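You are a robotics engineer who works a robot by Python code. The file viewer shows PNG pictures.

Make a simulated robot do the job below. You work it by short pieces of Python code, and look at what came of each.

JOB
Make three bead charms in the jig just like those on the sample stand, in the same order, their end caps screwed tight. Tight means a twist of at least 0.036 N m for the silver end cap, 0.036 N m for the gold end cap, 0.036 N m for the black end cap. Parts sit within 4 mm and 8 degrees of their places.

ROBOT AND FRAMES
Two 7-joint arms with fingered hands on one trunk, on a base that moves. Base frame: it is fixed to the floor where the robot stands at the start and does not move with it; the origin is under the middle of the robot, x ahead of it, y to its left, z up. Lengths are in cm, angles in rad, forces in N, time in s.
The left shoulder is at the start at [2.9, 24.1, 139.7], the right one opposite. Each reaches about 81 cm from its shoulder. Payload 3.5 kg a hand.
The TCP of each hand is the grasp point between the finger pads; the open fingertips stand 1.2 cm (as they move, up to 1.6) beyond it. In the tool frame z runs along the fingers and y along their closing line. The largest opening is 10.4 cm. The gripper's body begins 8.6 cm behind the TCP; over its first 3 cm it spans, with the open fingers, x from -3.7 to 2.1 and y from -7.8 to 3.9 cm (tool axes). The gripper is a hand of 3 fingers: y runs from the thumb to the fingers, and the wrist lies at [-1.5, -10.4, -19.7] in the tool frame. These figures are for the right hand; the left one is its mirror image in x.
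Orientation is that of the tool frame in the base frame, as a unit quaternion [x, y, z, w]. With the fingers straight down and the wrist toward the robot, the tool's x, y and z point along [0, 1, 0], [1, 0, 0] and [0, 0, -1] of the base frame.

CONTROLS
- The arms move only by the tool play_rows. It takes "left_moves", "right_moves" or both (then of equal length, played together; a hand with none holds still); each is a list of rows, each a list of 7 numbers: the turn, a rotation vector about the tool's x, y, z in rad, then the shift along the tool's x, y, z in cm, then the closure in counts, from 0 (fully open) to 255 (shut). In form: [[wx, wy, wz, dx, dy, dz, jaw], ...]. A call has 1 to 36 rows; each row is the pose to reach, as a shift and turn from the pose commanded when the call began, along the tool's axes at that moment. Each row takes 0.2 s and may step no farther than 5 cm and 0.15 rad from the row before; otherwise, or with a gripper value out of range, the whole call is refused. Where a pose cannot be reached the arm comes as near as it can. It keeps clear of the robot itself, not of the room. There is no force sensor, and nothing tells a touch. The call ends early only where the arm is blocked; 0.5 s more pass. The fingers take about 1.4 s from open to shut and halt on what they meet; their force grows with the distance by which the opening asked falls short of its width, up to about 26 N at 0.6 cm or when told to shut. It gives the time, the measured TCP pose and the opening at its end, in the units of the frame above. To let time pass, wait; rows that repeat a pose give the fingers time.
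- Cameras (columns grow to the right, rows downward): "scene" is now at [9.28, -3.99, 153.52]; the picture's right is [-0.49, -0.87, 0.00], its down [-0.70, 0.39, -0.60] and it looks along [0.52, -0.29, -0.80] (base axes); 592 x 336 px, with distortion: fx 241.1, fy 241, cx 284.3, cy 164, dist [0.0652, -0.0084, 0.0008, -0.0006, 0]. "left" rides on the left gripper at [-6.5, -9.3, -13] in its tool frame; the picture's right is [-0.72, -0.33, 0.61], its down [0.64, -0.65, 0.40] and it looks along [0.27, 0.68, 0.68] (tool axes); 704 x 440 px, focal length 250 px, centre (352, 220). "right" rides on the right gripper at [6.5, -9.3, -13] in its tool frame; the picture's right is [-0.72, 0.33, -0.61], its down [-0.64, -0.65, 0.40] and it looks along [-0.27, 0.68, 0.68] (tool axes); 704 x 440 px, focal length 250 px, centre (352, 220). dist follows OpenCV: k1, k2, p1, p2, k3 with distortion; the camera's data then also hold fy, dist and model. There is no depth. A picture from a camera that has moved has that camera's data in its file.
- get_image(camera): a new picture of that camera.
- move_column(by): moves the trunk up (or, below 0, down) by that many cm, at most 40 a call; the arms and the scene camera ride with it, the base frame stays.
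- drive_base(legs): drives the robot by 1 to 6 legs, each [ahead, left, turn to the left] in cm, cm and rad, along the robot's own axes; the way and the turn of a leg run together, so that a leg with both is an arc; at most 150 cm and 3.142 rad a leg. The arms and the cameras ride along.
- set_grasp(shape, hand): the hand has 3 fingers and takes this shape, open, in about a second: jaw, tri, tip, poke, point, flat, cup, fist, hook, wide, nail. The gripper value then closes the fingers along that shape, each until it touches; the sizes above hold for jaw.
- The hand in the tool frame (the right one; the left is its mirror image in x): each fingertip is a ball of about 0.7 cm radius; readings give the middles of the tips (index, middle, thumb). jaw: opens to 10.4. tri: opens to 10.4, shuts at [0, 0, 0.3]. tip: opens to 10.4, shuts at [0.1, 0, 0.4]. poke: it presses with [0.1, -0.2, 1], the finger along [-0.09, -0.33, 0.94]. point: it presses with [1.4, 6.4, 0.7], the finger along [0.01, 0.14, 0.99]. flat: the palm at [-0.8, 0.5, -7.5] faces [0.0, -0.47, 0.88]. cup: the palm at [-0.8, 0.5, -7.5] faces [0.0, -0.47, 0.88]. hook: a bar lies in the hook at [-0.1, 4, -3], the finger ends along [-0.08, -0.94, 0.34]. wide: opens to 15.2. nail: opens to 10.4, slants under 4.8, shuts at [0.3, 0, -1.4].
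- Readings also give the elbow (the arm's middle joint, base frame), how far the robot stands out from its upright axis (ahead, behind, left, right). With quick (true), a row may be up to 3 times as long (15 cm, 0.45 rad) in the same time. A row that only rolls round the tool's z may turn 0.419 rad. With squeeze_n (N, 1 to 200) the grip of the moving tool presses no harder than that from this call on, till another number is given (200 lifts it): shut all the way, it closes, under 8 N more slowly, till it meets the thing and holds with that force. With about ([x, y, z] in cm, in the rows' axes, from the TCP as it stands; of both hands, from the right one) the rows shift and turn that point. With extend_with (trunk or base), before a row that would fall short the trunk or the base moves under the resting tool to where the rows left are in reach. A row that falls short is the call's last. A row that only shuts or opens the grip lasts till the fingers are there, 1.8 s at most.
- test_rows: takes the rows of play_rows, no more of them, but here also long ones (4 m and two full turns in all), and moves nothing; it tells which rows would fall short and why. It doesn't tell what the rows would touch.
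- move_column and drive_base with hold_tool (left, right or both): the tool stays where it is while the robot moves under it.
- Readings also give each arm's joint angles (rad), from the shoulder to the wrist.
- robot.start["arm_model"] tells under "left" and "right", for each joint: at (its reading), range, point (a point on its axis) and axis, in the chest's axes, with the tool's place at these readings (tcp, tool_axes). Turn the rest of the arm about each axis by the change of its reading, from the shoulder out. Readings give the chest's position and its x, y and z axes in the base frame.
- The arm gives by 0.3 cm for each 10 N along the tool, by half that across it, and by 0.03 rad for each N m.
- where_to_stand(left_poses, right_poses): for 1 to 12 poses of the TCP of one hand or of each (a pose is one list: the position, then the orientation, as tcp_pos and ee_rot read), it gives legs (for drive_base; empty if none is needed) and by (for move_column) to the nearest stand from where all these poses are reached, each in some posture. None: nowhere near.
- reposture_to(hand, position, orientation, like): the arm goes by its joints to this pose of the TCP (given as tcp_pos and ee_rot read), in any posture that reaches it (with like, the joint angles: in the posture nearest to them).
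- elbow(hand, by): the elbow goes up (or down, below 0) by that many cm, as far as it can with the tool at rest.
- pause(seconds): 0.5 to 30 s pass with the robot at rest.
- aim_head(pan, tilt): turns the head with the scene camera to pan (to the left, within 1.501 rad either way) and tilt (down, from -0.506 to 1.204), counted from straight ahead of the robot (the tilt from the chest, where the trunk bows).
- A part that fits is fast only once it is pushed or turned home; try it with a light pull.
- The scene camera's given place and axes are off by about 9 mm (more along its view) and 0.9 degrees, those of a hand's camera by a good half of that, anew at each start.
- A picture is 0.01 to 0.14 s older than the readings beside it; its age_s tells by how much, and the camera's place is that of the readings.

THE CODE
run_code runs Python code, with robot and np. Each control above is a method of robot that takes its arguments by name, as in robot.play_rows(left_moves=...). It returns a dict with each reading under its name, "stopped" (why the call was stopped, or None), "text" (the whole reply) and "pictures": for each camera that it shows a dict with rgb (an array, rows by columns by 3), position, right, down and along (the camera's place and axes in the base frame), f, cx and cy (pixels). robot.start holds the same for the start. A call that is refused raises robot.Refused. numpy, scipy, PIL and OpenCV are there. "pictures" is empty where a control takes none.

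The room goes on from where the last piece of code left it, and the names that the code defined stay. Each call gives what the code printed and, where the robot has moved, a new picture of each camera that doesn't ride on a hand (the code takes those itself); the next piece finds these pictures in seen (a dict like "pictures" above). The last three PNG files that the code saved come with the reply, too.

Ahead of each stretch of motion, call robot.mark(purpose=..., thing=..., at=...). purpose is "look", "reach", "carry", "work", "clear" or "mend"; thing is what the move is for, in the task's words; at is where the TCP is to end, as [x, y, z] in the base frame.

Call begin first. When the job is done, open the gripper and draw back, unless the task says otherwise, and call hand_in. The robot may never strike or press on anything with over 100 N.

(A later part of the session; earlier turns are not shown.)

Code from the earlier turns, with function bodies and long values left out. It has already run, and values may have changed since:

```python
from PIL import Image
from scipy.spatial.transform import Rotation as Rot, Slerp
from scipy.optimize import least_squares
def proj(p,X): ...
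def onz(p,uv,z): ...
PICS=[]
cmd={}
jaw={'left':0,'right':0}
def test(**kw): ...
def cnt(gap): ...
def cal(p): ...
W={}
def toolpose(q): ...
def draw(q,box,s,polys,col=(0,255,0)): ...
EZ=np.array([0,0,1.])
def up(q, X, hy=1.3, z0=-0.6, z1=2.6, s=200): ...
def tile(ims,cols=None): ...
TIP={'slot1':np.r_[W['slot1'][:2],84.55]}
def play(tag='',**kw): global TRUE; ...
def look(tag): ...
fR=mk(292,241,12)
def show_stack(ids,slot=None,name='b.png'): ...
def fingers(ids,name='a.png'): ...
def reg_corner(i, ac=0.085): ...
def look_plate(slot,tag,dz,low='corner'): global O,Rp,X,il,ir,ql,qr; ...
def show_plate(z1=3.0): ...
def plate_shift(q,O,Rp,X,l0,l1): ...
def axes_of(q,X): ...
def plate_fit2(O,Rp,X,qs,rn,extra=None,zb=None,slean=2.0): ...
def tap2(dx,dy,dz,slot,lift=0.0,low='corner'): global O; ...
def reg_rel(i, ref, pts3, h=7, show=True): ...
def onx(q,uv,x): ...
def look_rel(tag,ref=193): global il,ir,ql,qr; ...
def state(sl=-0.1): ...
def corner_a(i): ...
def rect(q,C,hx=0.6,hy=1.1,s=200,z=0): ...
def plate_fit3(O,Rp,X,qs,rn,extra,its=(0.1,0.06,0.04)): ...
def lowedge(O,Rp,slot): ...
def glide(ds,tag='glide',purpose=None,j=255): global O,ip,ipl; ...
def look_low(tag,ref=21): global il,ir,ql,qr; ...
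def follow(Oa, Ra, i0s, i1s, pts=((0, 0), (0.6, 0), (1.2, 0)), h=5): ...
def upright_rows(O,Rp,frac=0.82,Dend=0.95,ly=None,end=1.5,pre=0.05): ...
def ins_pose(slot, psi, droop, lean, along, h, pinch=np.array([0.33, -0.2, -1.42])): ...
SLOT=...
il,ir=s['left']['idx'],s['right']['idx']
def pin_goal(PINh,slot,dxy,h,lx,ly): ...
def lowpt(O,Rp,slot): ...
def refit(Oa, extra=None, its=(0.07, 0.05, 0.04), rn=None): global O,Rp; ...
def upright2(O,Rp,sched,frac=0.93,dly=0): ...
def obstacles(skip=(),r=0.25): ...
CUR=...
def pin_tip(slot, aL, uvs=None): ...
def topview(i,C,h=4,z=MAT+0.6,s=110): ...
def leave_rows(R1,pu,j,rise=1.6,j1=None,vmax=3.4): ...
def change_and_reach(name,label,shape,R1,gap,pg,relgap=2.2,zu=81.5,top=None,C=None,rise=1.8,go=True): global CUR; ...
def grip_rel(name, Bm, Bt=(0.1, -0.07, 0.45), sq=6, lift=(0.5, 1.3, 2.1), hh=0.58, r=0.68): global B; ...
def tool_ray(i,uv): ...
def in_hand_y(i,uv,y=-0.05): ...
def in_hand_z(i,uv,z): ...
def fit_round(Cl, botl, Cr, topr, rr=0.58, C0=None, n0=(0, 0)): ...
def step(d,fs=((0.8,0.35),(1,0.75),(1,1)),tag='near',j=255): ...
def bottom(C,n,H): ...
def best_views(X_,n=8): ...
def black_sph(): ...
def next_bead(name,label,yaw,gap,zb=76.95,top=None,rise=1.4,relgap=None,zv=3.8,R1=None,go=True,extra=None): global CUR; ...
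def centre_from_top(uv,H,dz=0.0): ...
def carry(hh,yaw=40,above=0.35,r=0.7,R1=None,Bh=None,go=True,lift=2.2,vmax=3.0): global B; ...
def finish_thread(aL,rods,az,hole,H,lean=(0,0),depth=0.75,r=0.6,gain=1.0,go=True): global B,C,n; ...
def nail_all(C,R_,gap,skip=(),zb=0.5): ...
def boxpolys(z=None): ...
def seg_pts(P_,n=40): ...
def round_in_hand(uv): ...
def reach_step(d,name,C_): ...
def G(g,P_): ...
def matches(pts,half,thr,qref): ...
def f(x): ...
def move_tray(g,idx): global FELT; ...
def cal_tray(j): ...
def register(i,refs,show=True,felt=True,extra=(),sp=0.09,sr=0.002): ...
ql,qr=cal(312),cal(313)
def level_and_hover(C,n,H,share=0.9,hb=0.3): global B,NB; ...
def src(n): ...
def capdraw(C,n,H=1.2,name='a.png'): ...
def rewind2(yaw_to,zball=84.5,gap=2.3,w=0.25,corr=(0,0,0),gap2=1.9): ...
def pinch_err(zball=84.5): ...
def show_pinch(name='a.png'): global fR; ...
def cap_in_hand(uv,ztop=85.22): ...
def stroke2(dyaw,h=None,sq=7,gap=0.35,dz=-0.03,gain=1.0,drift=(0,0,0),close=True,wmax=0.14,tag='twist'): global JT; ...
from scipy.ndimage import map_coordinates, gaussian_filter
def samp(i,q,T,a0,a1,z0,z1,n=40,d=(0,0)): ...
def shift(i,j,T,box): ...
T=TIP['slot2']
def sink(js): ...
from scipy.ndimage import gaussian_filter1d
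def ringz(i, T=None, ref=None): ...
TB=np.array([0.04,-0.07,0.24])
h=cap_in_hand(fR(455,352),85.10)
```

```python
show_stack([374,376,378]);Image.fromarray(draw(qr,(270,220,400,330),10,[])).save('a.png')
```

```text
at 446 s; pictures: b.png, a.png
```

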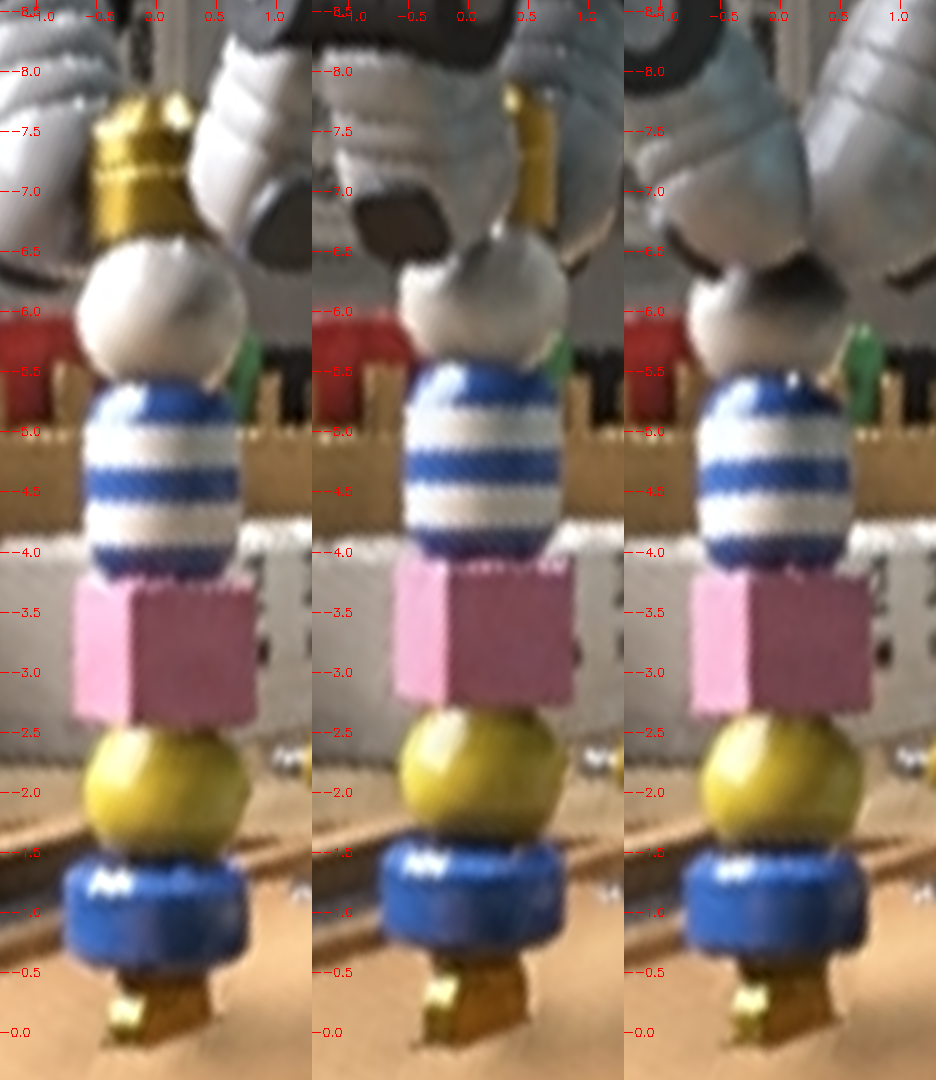

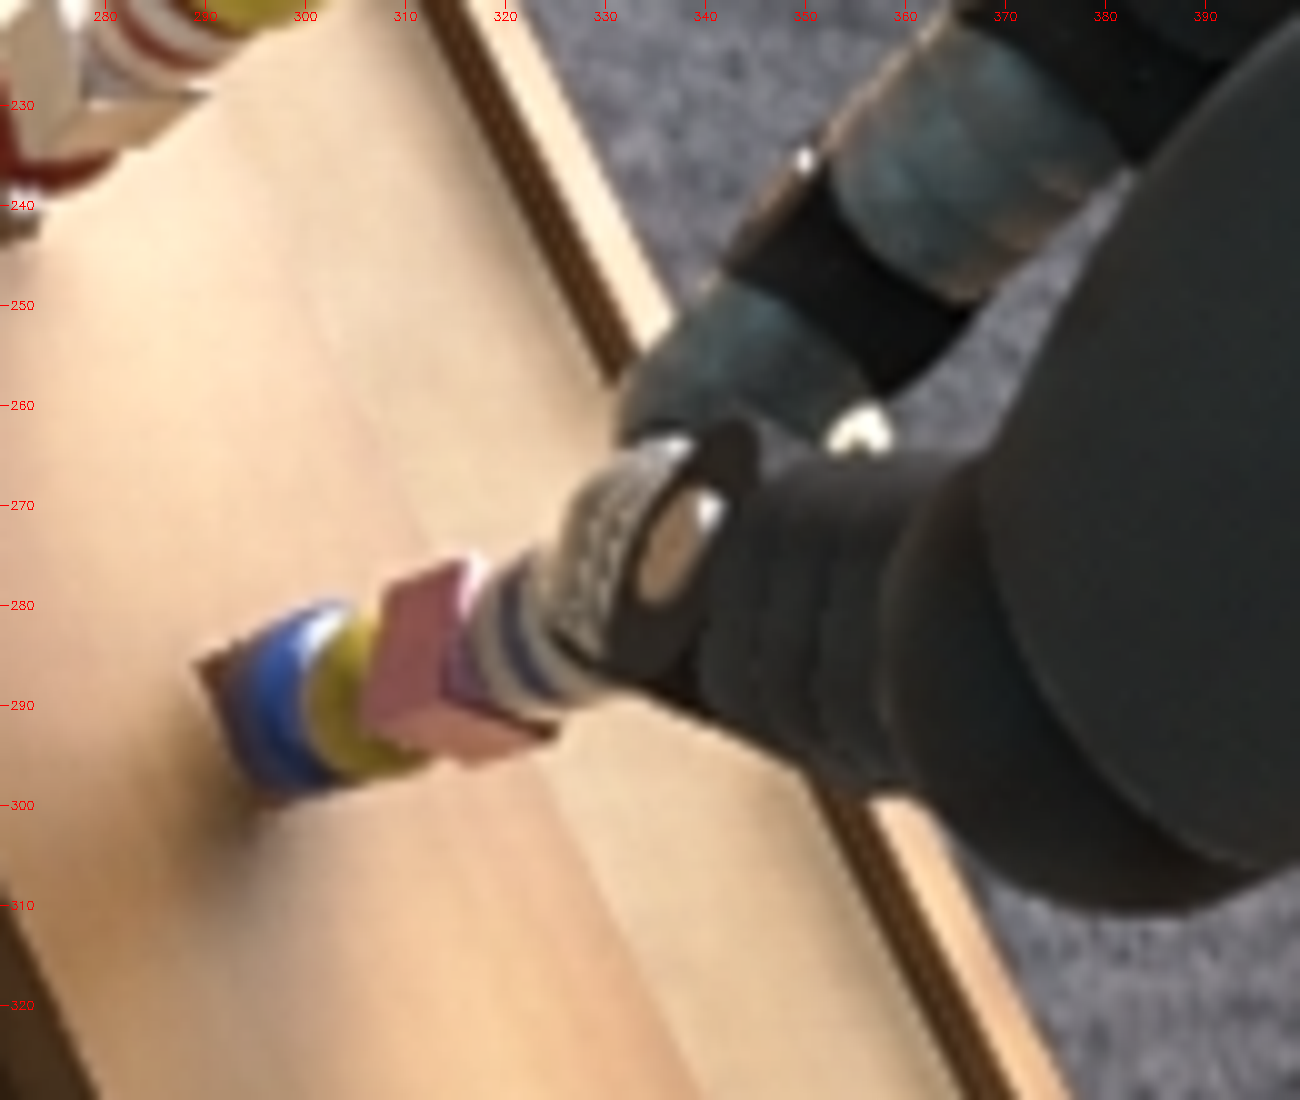

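```python
p0,R0=cmd['right'];robot.mark(purpose='work',thing=CUR,at=[float(v) for v in p0]);play('open',right=[(p0,R0,cnt(2.3))]);look('open');show_pinch();sink((364,374,il));print(ringz(il));show_stack([374,378,il])
```

```text
open right t 447.4 pos [ 48.76 -27.05  84.43] err [ 0.005 -0.22   0.263] roterr [-0.003  0.002  0.002] gap 1.91 q [1.803, 1.031, -1.963, 2.351, 0.695, -0.953, 1.192]
reg 380 left 15 med 0.08 max 0.26 [-0.003 -0.007 -0.016] [-0.221  0.056 -0.016]
reg 381 right 79 med err 0.19 max 3.2 [ 0.015 -0.051 -0.131] [-0.533 -0.97   2.486]
pics 380 381 cam-based err [ 0.008 -0.126  0.297] rot [-0.129  0.013  0.084] tips [[0.01, 1.94, 0.45], [-0.92, -0.3, -4.68], [-0.03, -1.87, 0.35]]
actual - nominal [ 0.011 -0.136  0.395]
364 cap [-0.013 -0.048] stripe [-0.012  0.01 ] eye [-0.013  0.017] rel -0.058
374 cap [-0.029 -0.118] stripe [-0.003 -0.032] eye [-0.018 -0.025] rel -0.087
380 cap [0.239 0.162] stripe [-0.223 -0.008] eye [-0.058 -0.006] rel 0.171
(np.float64(0.306), np.float64(-0.009), np.float64(0.315))
at 448 s; pictures: scene, a.png, b.png
```

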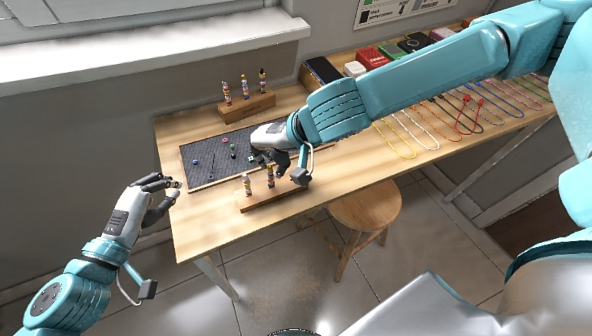

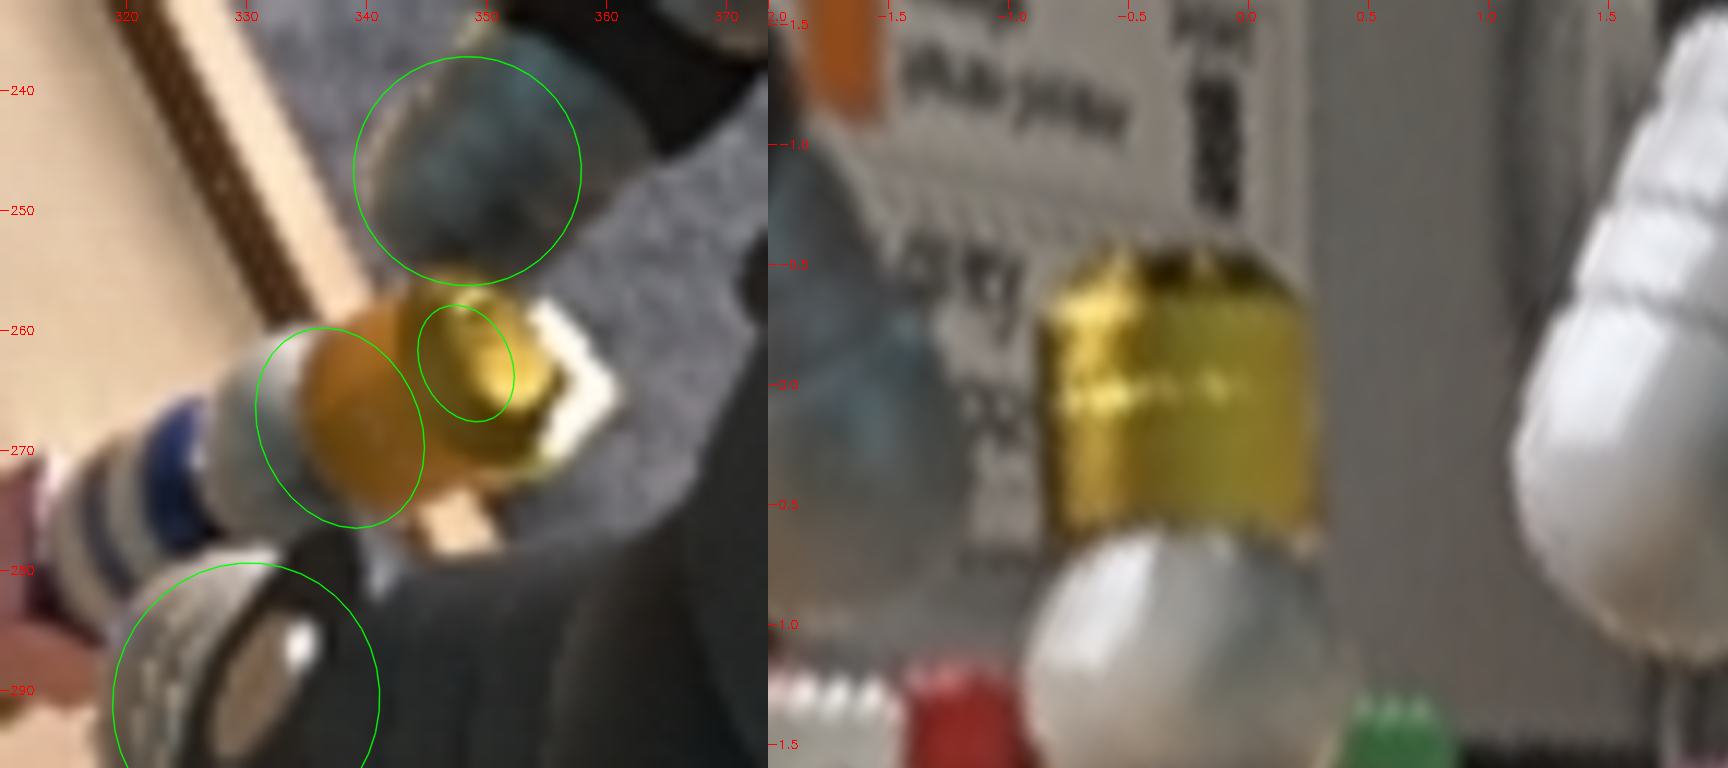

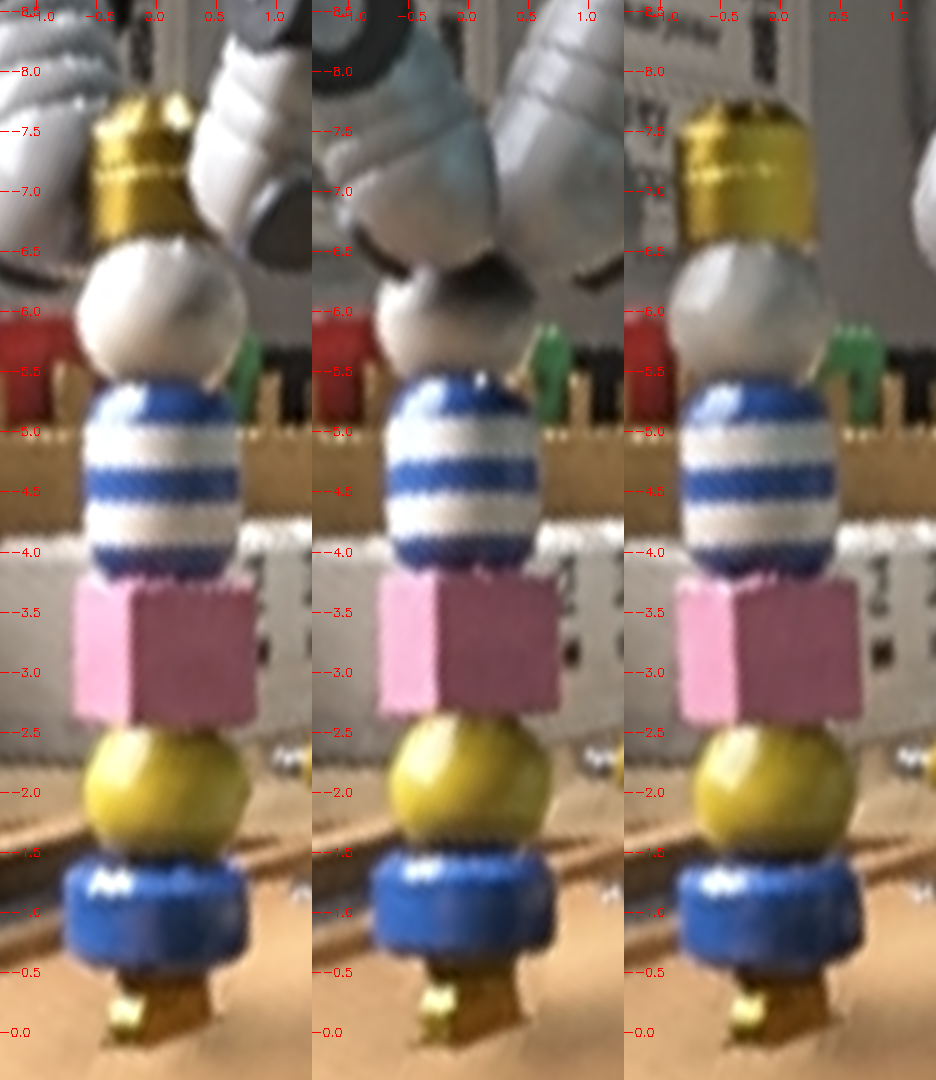

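```python
def shift2(i,j,T,box,x0):
    q=cal(i);ref=samp(i,q,T,*box,n=24)
    def f(x):
        s=samp(j,q,T,*box,n=24,d=x[:2]);return ((s*x[2]+x[3])-ref).ravel()
    return least_squares(f,[x0[0],x0[1],1,0],x_scale=[0.02,0.02,0.1,10],loss='soft_l1',f_scale=10,max_nfev=25).x[:2]
for i in (374,372,364):
    c=shift2(i,380,T,(-0.5,0.0,-0.35,0.6),(-0.33,0));s=shift2(i,380,T,(-0.6,0.6,-3.2,-1.9),(-0.2,0));print(i,c.round(3),s.round(3),(c[1]-s[1]).round(3))
Image.fromarray(tile([up(cal(i),TIP[SLOT]+d,hy=0.8,z0=-3.4,z1=0.9,s=230) for i,d in((364,0),(372,0),(374,0),(380,np.array([0.3,0.1,0])))],4)).save('b.png')
```

```text
374 [-0.294  0.006] [-0.222  0.023] -0.017
372 [-0.364 -0.066] [-0.251  0.001] -0.067
364 [-0.313 -0.069] [-0.212 -0.02 ] -0.049
at 448 s; pictures: b.png
```

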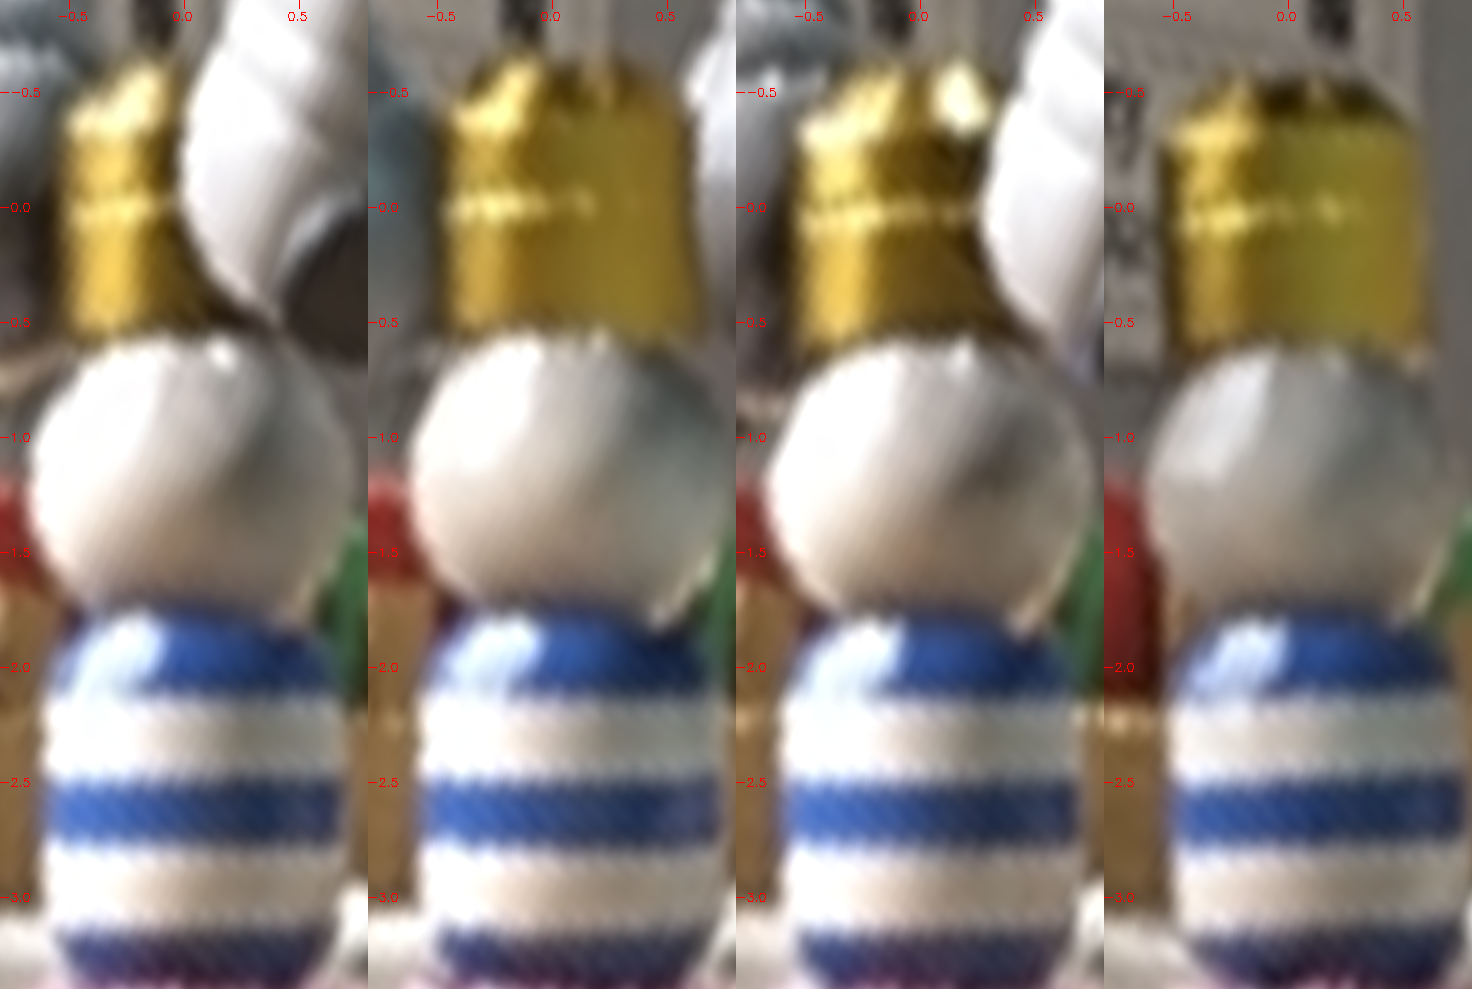

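```python
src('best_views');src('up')
S2=W['s2top']
c=[]
for q in PICS:
    if q['cam']=='scene': continue
    g=cal(q['idx']);d=S2-g['position'];z=d@g['along']
    if z<=0: continue
    uv=proj(g,S2)
    if 10<uv[0]<694 and 10<uv[1]<430: c.append((round(z,1),q['idx'],q['cam'],uv.round(0),round(np.degrees(np.arcsin(-d[2]/np.linalg.norm(d))),0)))
c.sort(key=lambda x:x[0]);print(c[:25])
```

```text
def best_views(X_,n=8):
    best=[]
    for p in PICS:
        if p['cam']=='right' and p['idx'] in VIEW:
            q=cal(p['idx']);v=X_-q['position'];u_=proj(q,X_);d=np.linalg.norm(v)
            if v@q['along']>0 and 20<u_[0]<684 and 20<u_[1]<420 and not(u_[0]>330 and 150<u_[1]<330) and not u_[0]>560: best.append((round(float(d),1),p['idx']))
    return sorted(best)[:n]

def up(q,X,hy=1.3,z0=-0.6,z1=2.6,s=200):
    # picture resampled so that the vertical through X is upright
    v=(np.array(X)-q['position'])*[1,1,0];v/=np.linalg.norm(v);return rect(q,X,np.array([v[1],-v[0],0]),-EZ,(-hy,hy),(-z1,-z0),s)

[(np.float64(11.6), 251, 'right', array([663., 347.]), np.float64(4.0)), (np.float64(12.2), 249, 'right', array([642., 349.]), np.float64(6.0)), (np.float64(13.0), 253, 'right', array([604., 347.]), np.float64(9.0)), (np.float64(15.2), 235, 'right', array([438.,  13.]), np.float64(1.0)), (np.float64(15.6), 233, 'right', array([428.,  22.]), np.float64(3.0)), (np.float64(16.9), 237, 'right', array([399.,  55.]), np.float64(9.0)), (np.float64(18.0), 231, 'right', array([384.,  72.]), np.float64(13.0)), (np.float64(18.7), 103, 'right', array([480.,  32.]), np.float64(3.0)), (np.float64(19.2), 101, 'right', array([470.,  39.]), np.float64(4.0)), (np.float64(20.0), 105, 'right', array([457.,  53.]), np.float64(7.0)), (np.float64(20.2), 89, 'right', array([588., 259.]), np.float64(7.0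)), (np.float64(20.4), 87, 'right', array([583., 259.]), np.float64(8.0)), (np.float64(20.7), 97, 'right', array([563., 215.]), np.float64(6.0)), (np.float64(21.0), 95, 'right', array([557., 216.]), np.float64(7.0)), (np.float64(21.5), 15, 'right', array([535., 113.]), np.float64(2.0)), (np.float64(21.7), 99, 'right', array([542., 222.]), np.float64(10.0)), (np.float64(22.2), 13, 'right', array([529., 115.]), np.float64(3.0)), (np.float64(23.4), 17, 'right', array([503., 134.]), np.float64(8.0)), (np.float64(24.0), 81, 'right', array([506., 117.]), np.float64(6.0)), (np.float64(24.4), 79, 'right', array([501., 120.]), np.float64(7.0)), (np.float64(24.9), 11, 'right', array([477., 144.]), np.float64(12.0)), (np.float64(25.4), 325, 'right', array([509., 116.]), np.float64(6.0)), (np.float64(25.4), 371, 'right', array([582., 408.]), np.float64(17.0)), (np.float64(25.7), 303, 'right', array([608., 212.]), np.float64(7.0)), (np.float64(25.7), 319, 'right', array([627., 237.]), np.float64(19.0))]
at 448 s; pictures: none, as the robot has not moved
```

```python
ims=[up(cal(i),W[k],hy=1.1,z0=-4.2,z1=0.6,s=170) for i,k in((253,'s2top'),(237,'s2top'),(231,'s2top'),(253,'s1top'),(231,'s1top'))]
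Image.fromarray(tile(ims,5)).save('a.png')
```

```text
at 448 s; pictures: a.png
```

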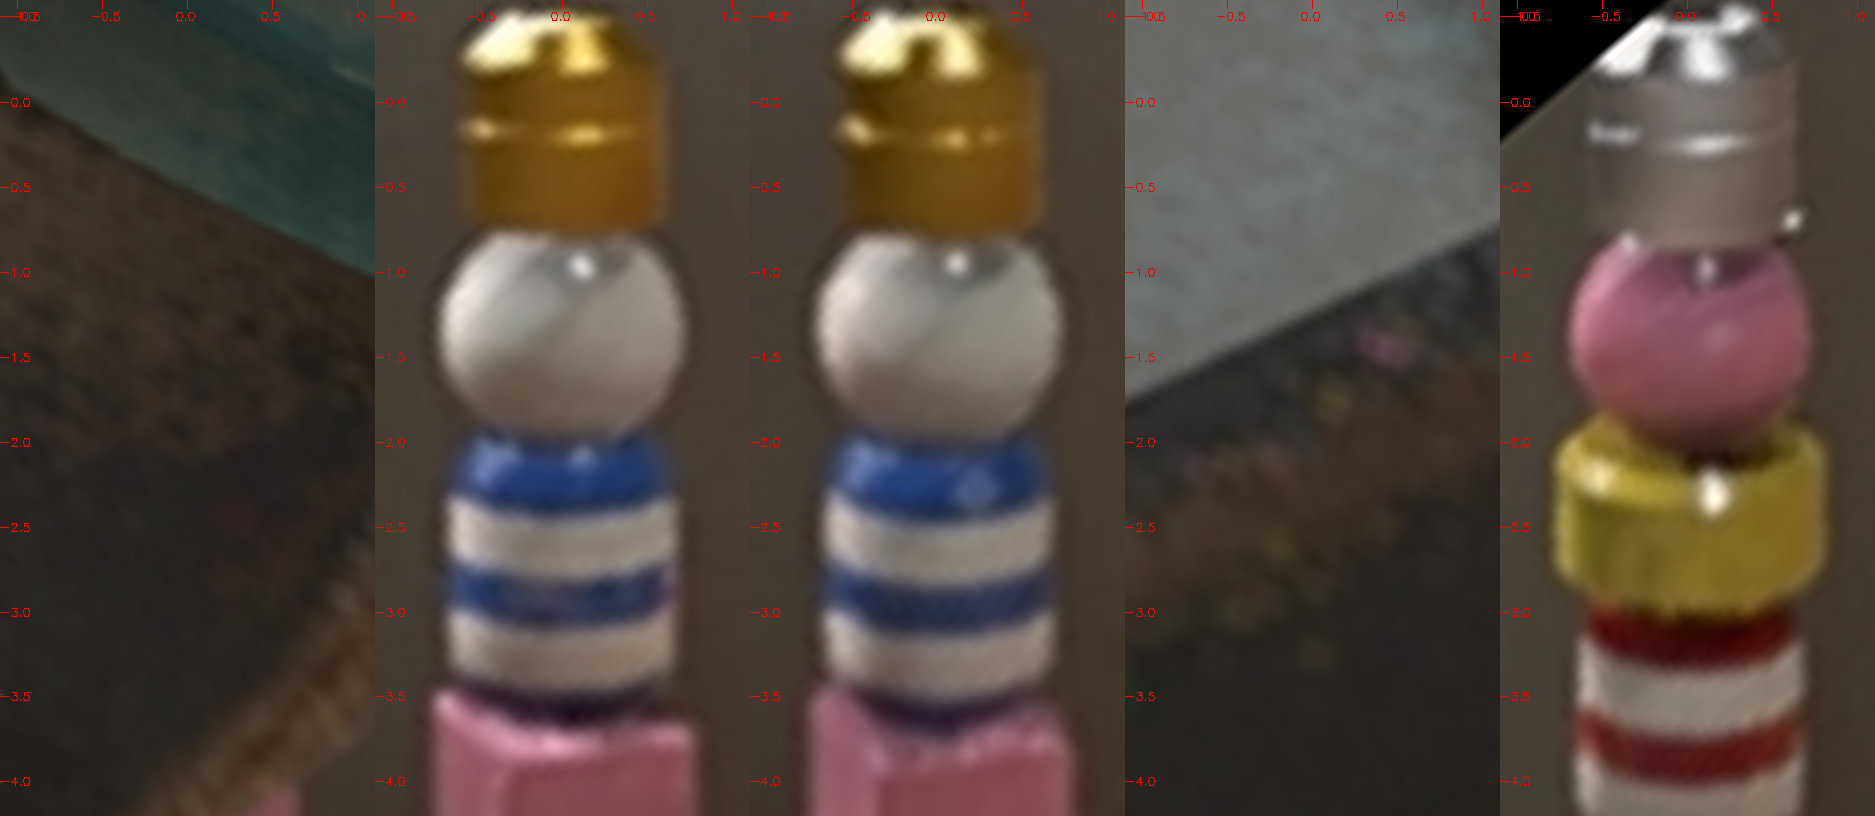

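```python
Ts=W['s2top']
def up2(i,X,z0,z1): 
    a=up(cal(i),X,hy=1.0,z0=z0,z1=z1,s=200);return a
ims=[up2(237,Ts,-7.4,0.7),up2(235,Ts,-7.4,0.7),up2(103,Ts,-7.4,0.7),up2(380,TIP['slot2']+[0.15,0.05,0],-7.3,0.8)]
Image.fromarray(tile(ims,4)).save('a.png')
```

```text
at 448 s; pictures: a.png
```

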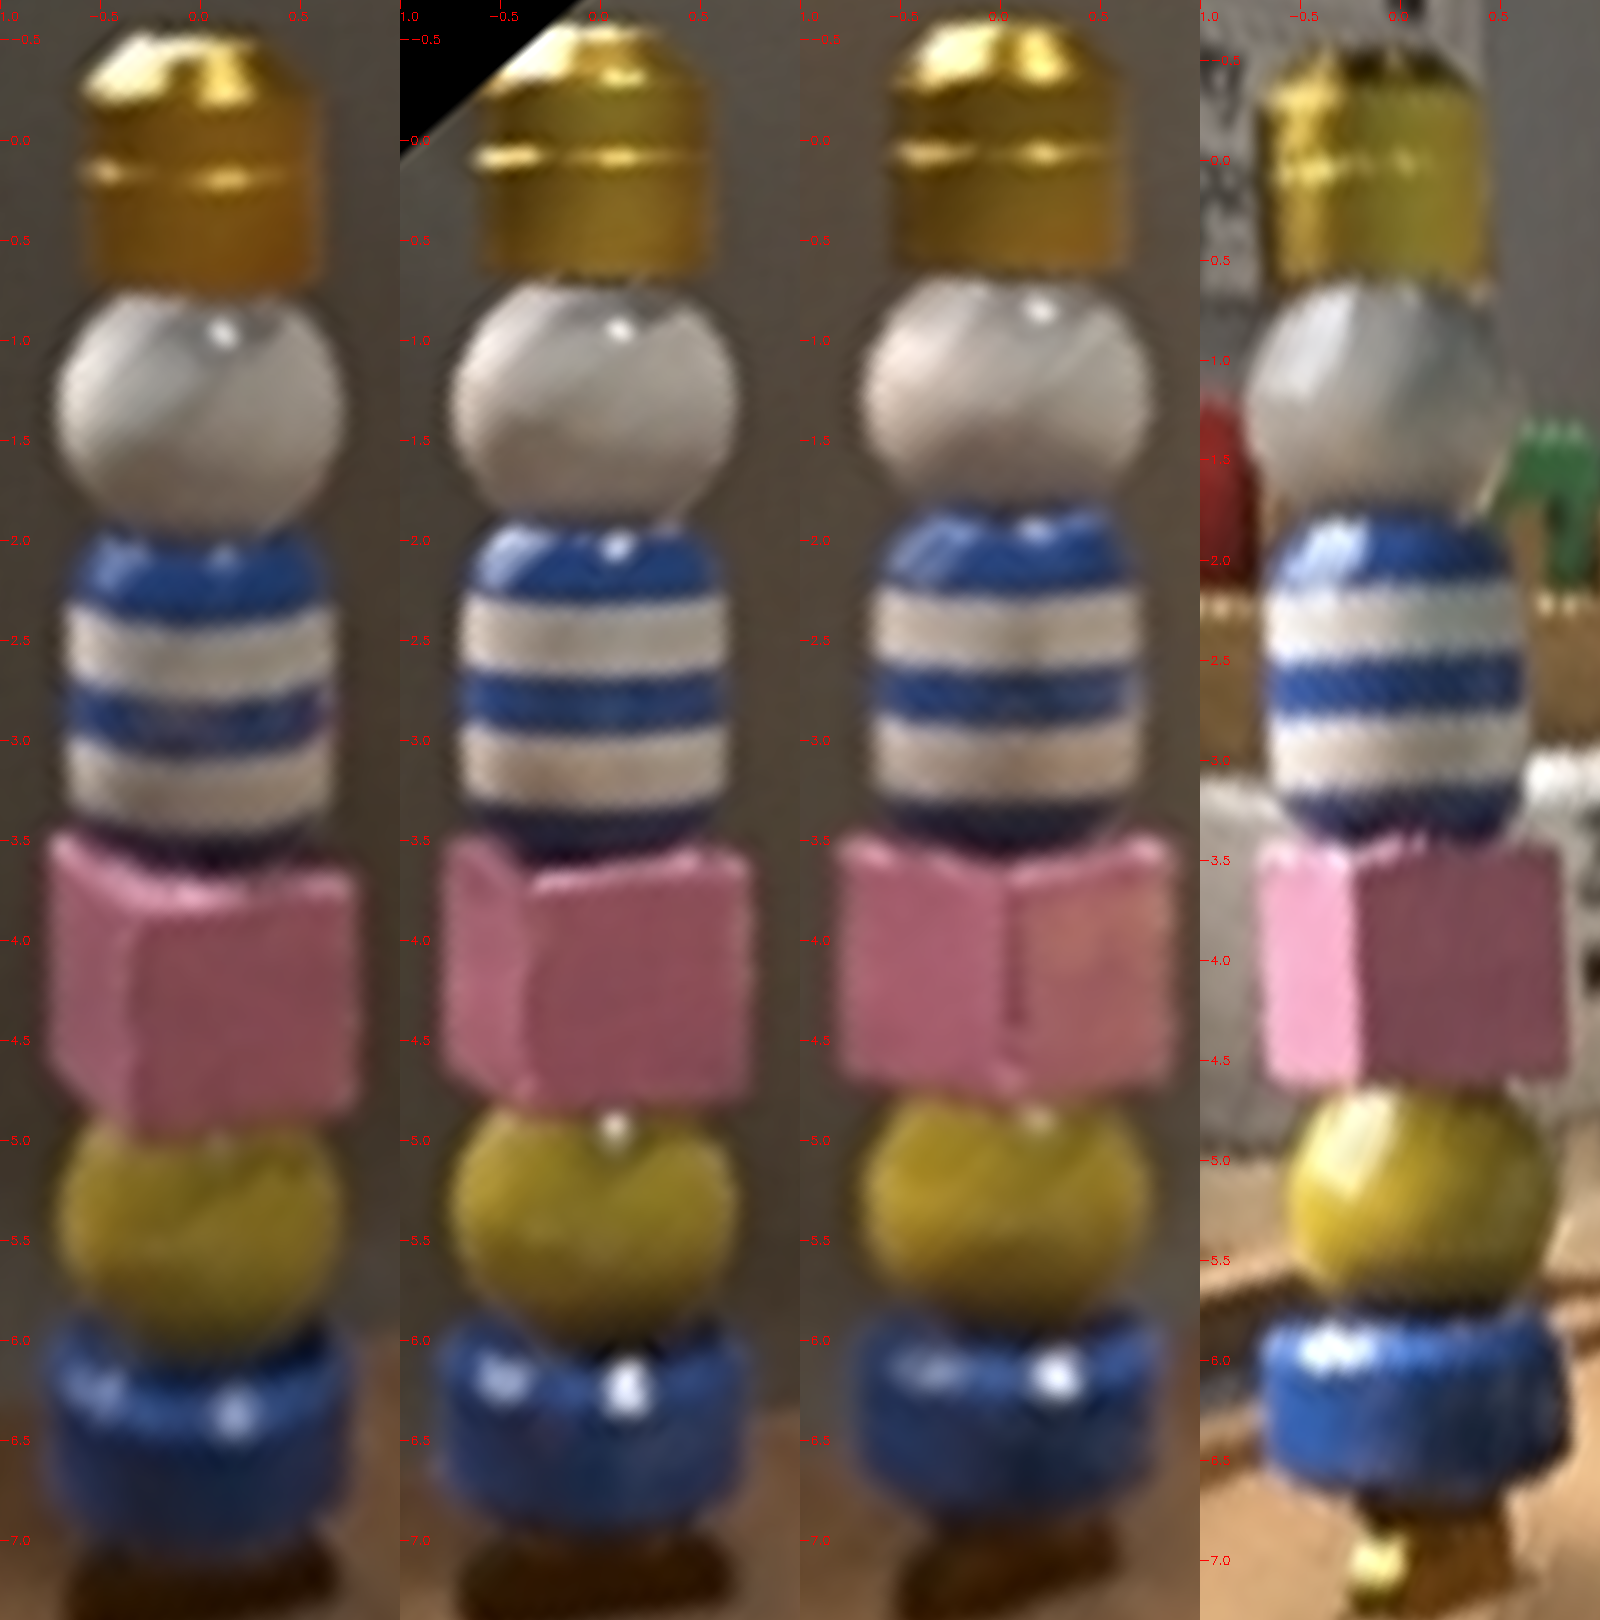

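```python
def prof(i,X,lean=0.0,z0=-3.6,z1=0.5,a0=0.0):
    q=cal(i);v=(X-q['position'])*[1,1,0];v/=np.linalg.norm(v);ax=np.array([v[1],-v[0],0]);z=np.arange(z0,z1,0.005)
    A,Z=np.meshgrid(np.linspace(-0.25,0.25,11),z);P_=X+(A+a0+lean*Z).reshape(-1,1)*ax+Z.reshape(-1,1)*EZ-v*np.sqrt(0.61**2-A.reshape(-1,1)**2);uv=proj(q,P_)
    im=PICS[i]['rgb'].astype(float);return z,np.stack([map_coordinates(im[...,c],[uv[:,1],uv[:,0]],order=3).reshape(A.shape).mean(1) for c in range(3)],1)
def marks(i,X,**k):
    z,p=prof(i,X,**k);r=p[:,0];d=np.gradient(gaussian_filter1d(r,6));out=[]
    for lo,hi,sg in((-3.5,-3.0,1),(-3.1,-2.6,-1),(-2.8,-2.3,1),(-2.45,-1.95,-1)):
        m=(z>lo)&(z<hi);w=np.clip(sg*d[m]-0.3*(sg*d[m]).max(),0,None);out.append((z[m]*w).sum()/w.sum())
    s=p.sum(1);e=s-gaussian_filter1d(s,25);m=(z>-0.25)&(z<0.2);w=np.clip(e[m]-0.4*e[m].max(),0,None);ring=(z[m]*w).sum()/w.sum()
    print(i,np.round(out,3),'span',round(out[3]-out[0],3),'ring',round(ring,3),'ring - stripe middle',round(ring-np.mean(out),3))
for i in(231,233,235,237,101,103,105): marks(i,W['s2top'])
for i,a in((334,0),(336,0),(338,-0.1),(342,-0.1),(344,0.1),(348,-0.1),(352,-0.1),(356,-0.1),(362,0),(364,-0.2),(366,-0.2),(372,0.1),(374,0),(380,-0.3)): marks(i,TIP['slot2'],a0=a,lean=a/8)
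```

```text
231 [-3.255 -2.906 -2.621 -2.267] span 0.988 ring -0.072 ring - stripe middle 2.69
233 [-3.242 -2.892 -2.602 -2.253] span 0.989 ring -0.079 ring - stripe middle 2.668
235 [-3.236 -2.887 -2.601 -2.247] span 0.99 ring -0.074 ring - stripe middle 2.669
237 [-3.259 -2.911 -2.621 -2.263] span 0.995 ring -0.092 ring - stripe middle 2.671
101 [-3.206 -2.856 -2.575 -2.221] span 0.985 ring -0.053 ring - stripe middle 2.661
103 [-3.194 -2.843 -2.559 -2.206] span 0.988 ring -0.035 ring - stripe middle 2.666
105 [-3.246 -2.892 -2.607 -2.253] span 0.994 ring -0.081 ring - stripe middle 2.669
334 [-3.119 -2.77  -2.484 -2.139] span 0.98 ring 0.188 ring - stripe middle 2.816
336 [-3.104 -2.751 -2.478 -2.127] span 0.977 ring 0.062 ring - stripe middle 2.677
338 [-3.106 -2.764 -2.481 -2.131] span 0.975 ring 0.048 ring - stripe middle 2.668
342 [-3.118 -2.756 -2.488 -2.136] span 0.982 ring 0.011 ring - stripe middle 2.636
344 [-3.134 -2.767 -2.475 -2.122] span 1.012 ring 0.049 ring - stripe middle 2.673
348 [-3.117 -2.768 -2.488 -2.138] span 0.979 ring -0.019 ring - stripe middle 2.609
352 [-3.124 -2.77  -2.487 -2.14 ] span 0.984 ring -0.008 ring - stripe middle 2.622
356 [-3.119 -2.761 -2.48  -2.14 ] span 0.98 ring -0.029 ring - stripe middle 2.596
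362 [-3.07  -2.704 -2.421 -2.081] span 0.989 ring 0.01 ring - stripe middle 2.578
364 [-3.129 -2.758 -2.486 -2.138] span 0.99 ring -0.053 ring - stripe middle 2.575
366 [-3.155 -2.806 -2.522 -2.167] span 0.988 ring -0.04 ring - stripe middle 2.623
372 [-3.147 -2.775 -2.487 -2.136] span 1.01 ring -0.031 ring - stripe middle 2.605
374 [-3.126 -2.77  -2.494 -2.144] span 0.982 ring -0.07 ring - stripe middle 2.563
380 [-3.111 -2.758 -2.478 -2.136] span 0.975 ring -0.073 ring - stripe middle 2.547
at 448 s; pictures: none, as the robot has not moved
```

```python
Xc=onz(qr,fR(507,358),85.10);print(Xc-TIP[SLOT])
off=(Xc-TIP[SLOT])*[1,1,0]
rewind2(125,zball=84.42,corr=off+[0.12,-0.10,0.0]);show_pinch()
```

```text
[ 0.385 -0.126  0.55 ]
every row is in reach
right fingertips at the last pose, as now bent (base frame): [[48.1, -25.5, 84.4], [50.0, -26.9, 89.5], [50.3, -28.6, 84.5]]
rewind right t 449.9 pos [ 49.19 -26.95  84.71] err [-0.002 -0.009  0.364] roterr [ 0.005 -0.001  0.003] gap 1.79 q [1.772, 0.798, -1.834, 1.658, 2.232, -1.197, -1.548]
reg 382 left 15 med 0.11 max 0.98 [-0.019 -0.012 -0.02 ] [-0.127 -0.069  0.215]
reg 383 right 89 med err 0.17 max 3.0 [-0.062 -0.221  0.004] [ 0.236 -0.296  1.084]
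pics 382 383 cam-based err [-0.183  0.081  0.474] rot [ 0.164 -0.11   0.126] tips [[0.07, 1.69, 0.48], [-0.92, -0.3, -4.68], [0.03, -1.74, 0.33]]
actual - nominal [-0.181  0.053  0.552]
pinch rel axis [ 0.31 -0.04  0.16] in tool [-0.24 -0.21 -0.16]
at 450 s; pictures: scene, a.png
```

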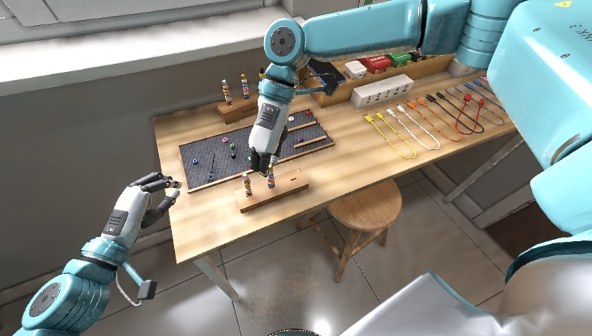

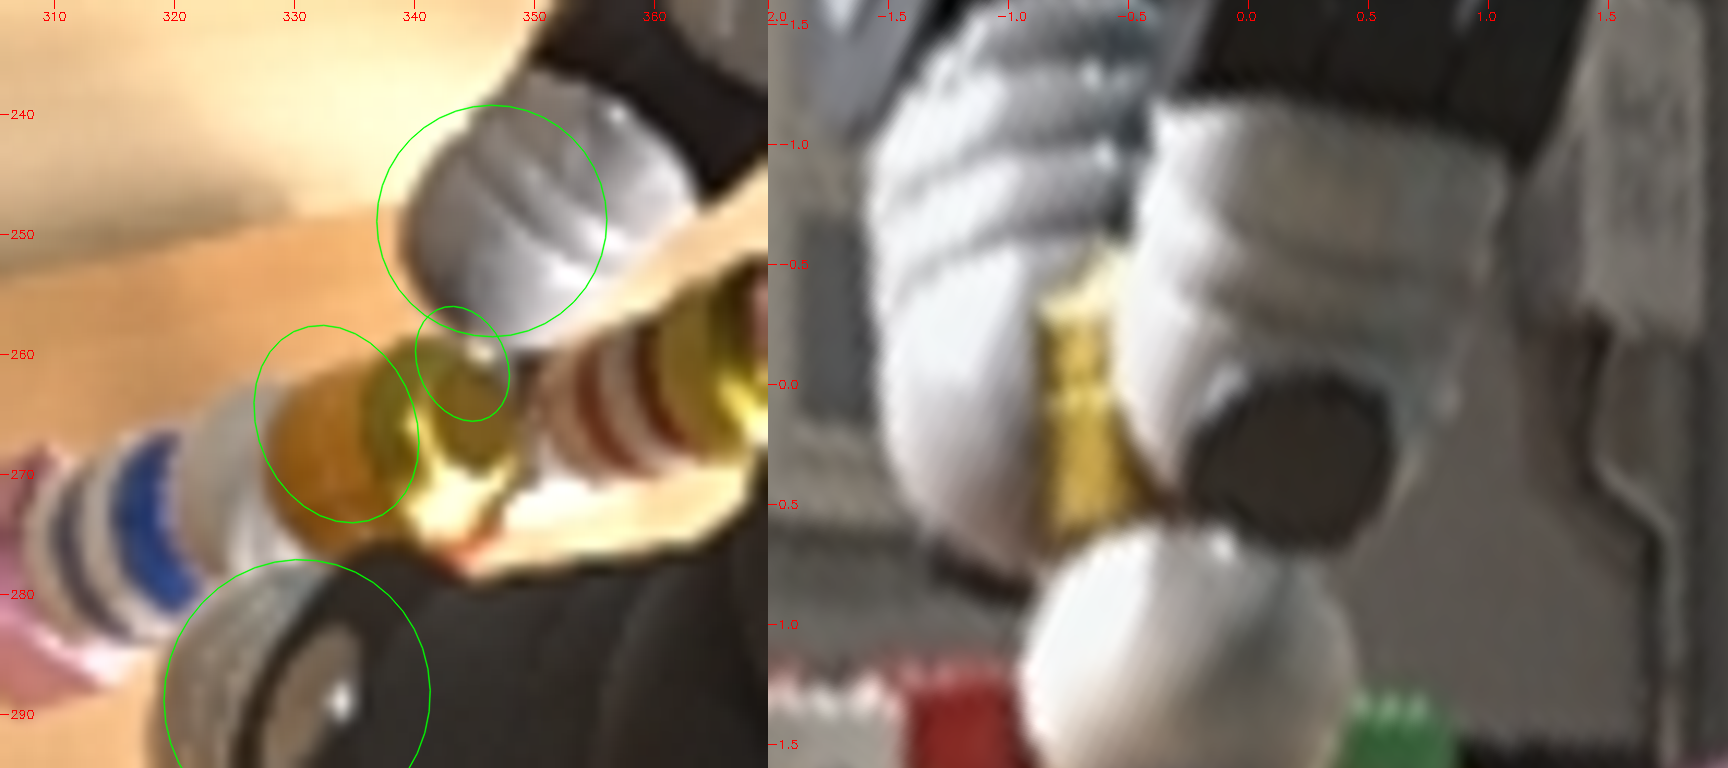

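```python
h=cap_in_hand(fR(474,420),85.24)
def firm(dyaw,h,sq=10,dz=-0.10,drift=(0,0,0),wmax=0.148,gap=0.35,dz0=0.0):
    p0,R0=cmd['right'];j=cnt(gap);p1=p0+R0@((h-TB)*[1,1,0])+[0,0,dz0]
    P=([(p1,R0,jaw['right'])] if np.linalg.norm(p1-p0)>0.05 else [])+[(p1,R0,j)]
    n=int(np.ceil(abs(np.radians(dyaw))/wmax));c=p1+R0@TB
    for k in range(1,n+1):
        R_=Rot.from_euler('z',dyaw*k/n,degrees=True).as_matrix()@R0;P.append((c+(np.array(drift)+[0,0,dz])*k/n-R_@TB,R_,j))
    r_=test(right=P);assert r_['text'].startswith('every')
    robot.mark(purpose='work',thing=CUR,at=[float(v) for v in P[-1][0]]);play('twist',right=P,squeeze_n=sq);look('twist');pinch_err();show_pinch()
firm(-65,h,drift=(-0.33,0.12,0),dz=-0.06,dz0=-0.04)
fingers([359,371,ir],'b.png')
```

```text
cap rel TIP [ 0.31 -0.11] in hand [ 0.08 -0.13  0.24] want [ 0.04 -0.07  0.24]
every row is in reach
right fingertips at the last pose, as now bent (base frame): [[49.8, -25.6, 84.3], [49.4, -27.8, 89.4], [48.0, -28.6, 84.4]]
twist right t 453.0 pos [ 48.83 -27.04  84.69] err [-0.065 -0.15   0.414] roterr [-0.004 -0.    -0.007] gap 0.92 q [1.993, 1.038, -2.142, 2.173, 1.323, -0.55, 0.157]
reg 384 left 11 med 0.17 max 0.89 [-0.054  0.035  0.01 ] [-0.913  0.96  -0.893]
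reg 385 right 14 med err 0.88 max 2.21 [-0.134  0.166  0.141] [ 0.913 -0.901  1.055]
pics 384 385 cam-based err [ 0.06  -0.066  0.193] rot [-0.314  0.075 -0.2  ] tips [[0.1, 1.08, 0.46], [-0.85, -0.36, -5.9], [-0.1, -1.07, 0.21]]
actual - nominal [ 0.023 -0.055  0.304]
pinch rel axis [ 0.18 -0.1  -0.27] in tool [-0.2   0.01  0.28]
at 453 s; pictures: scene, a.png, b.png
```

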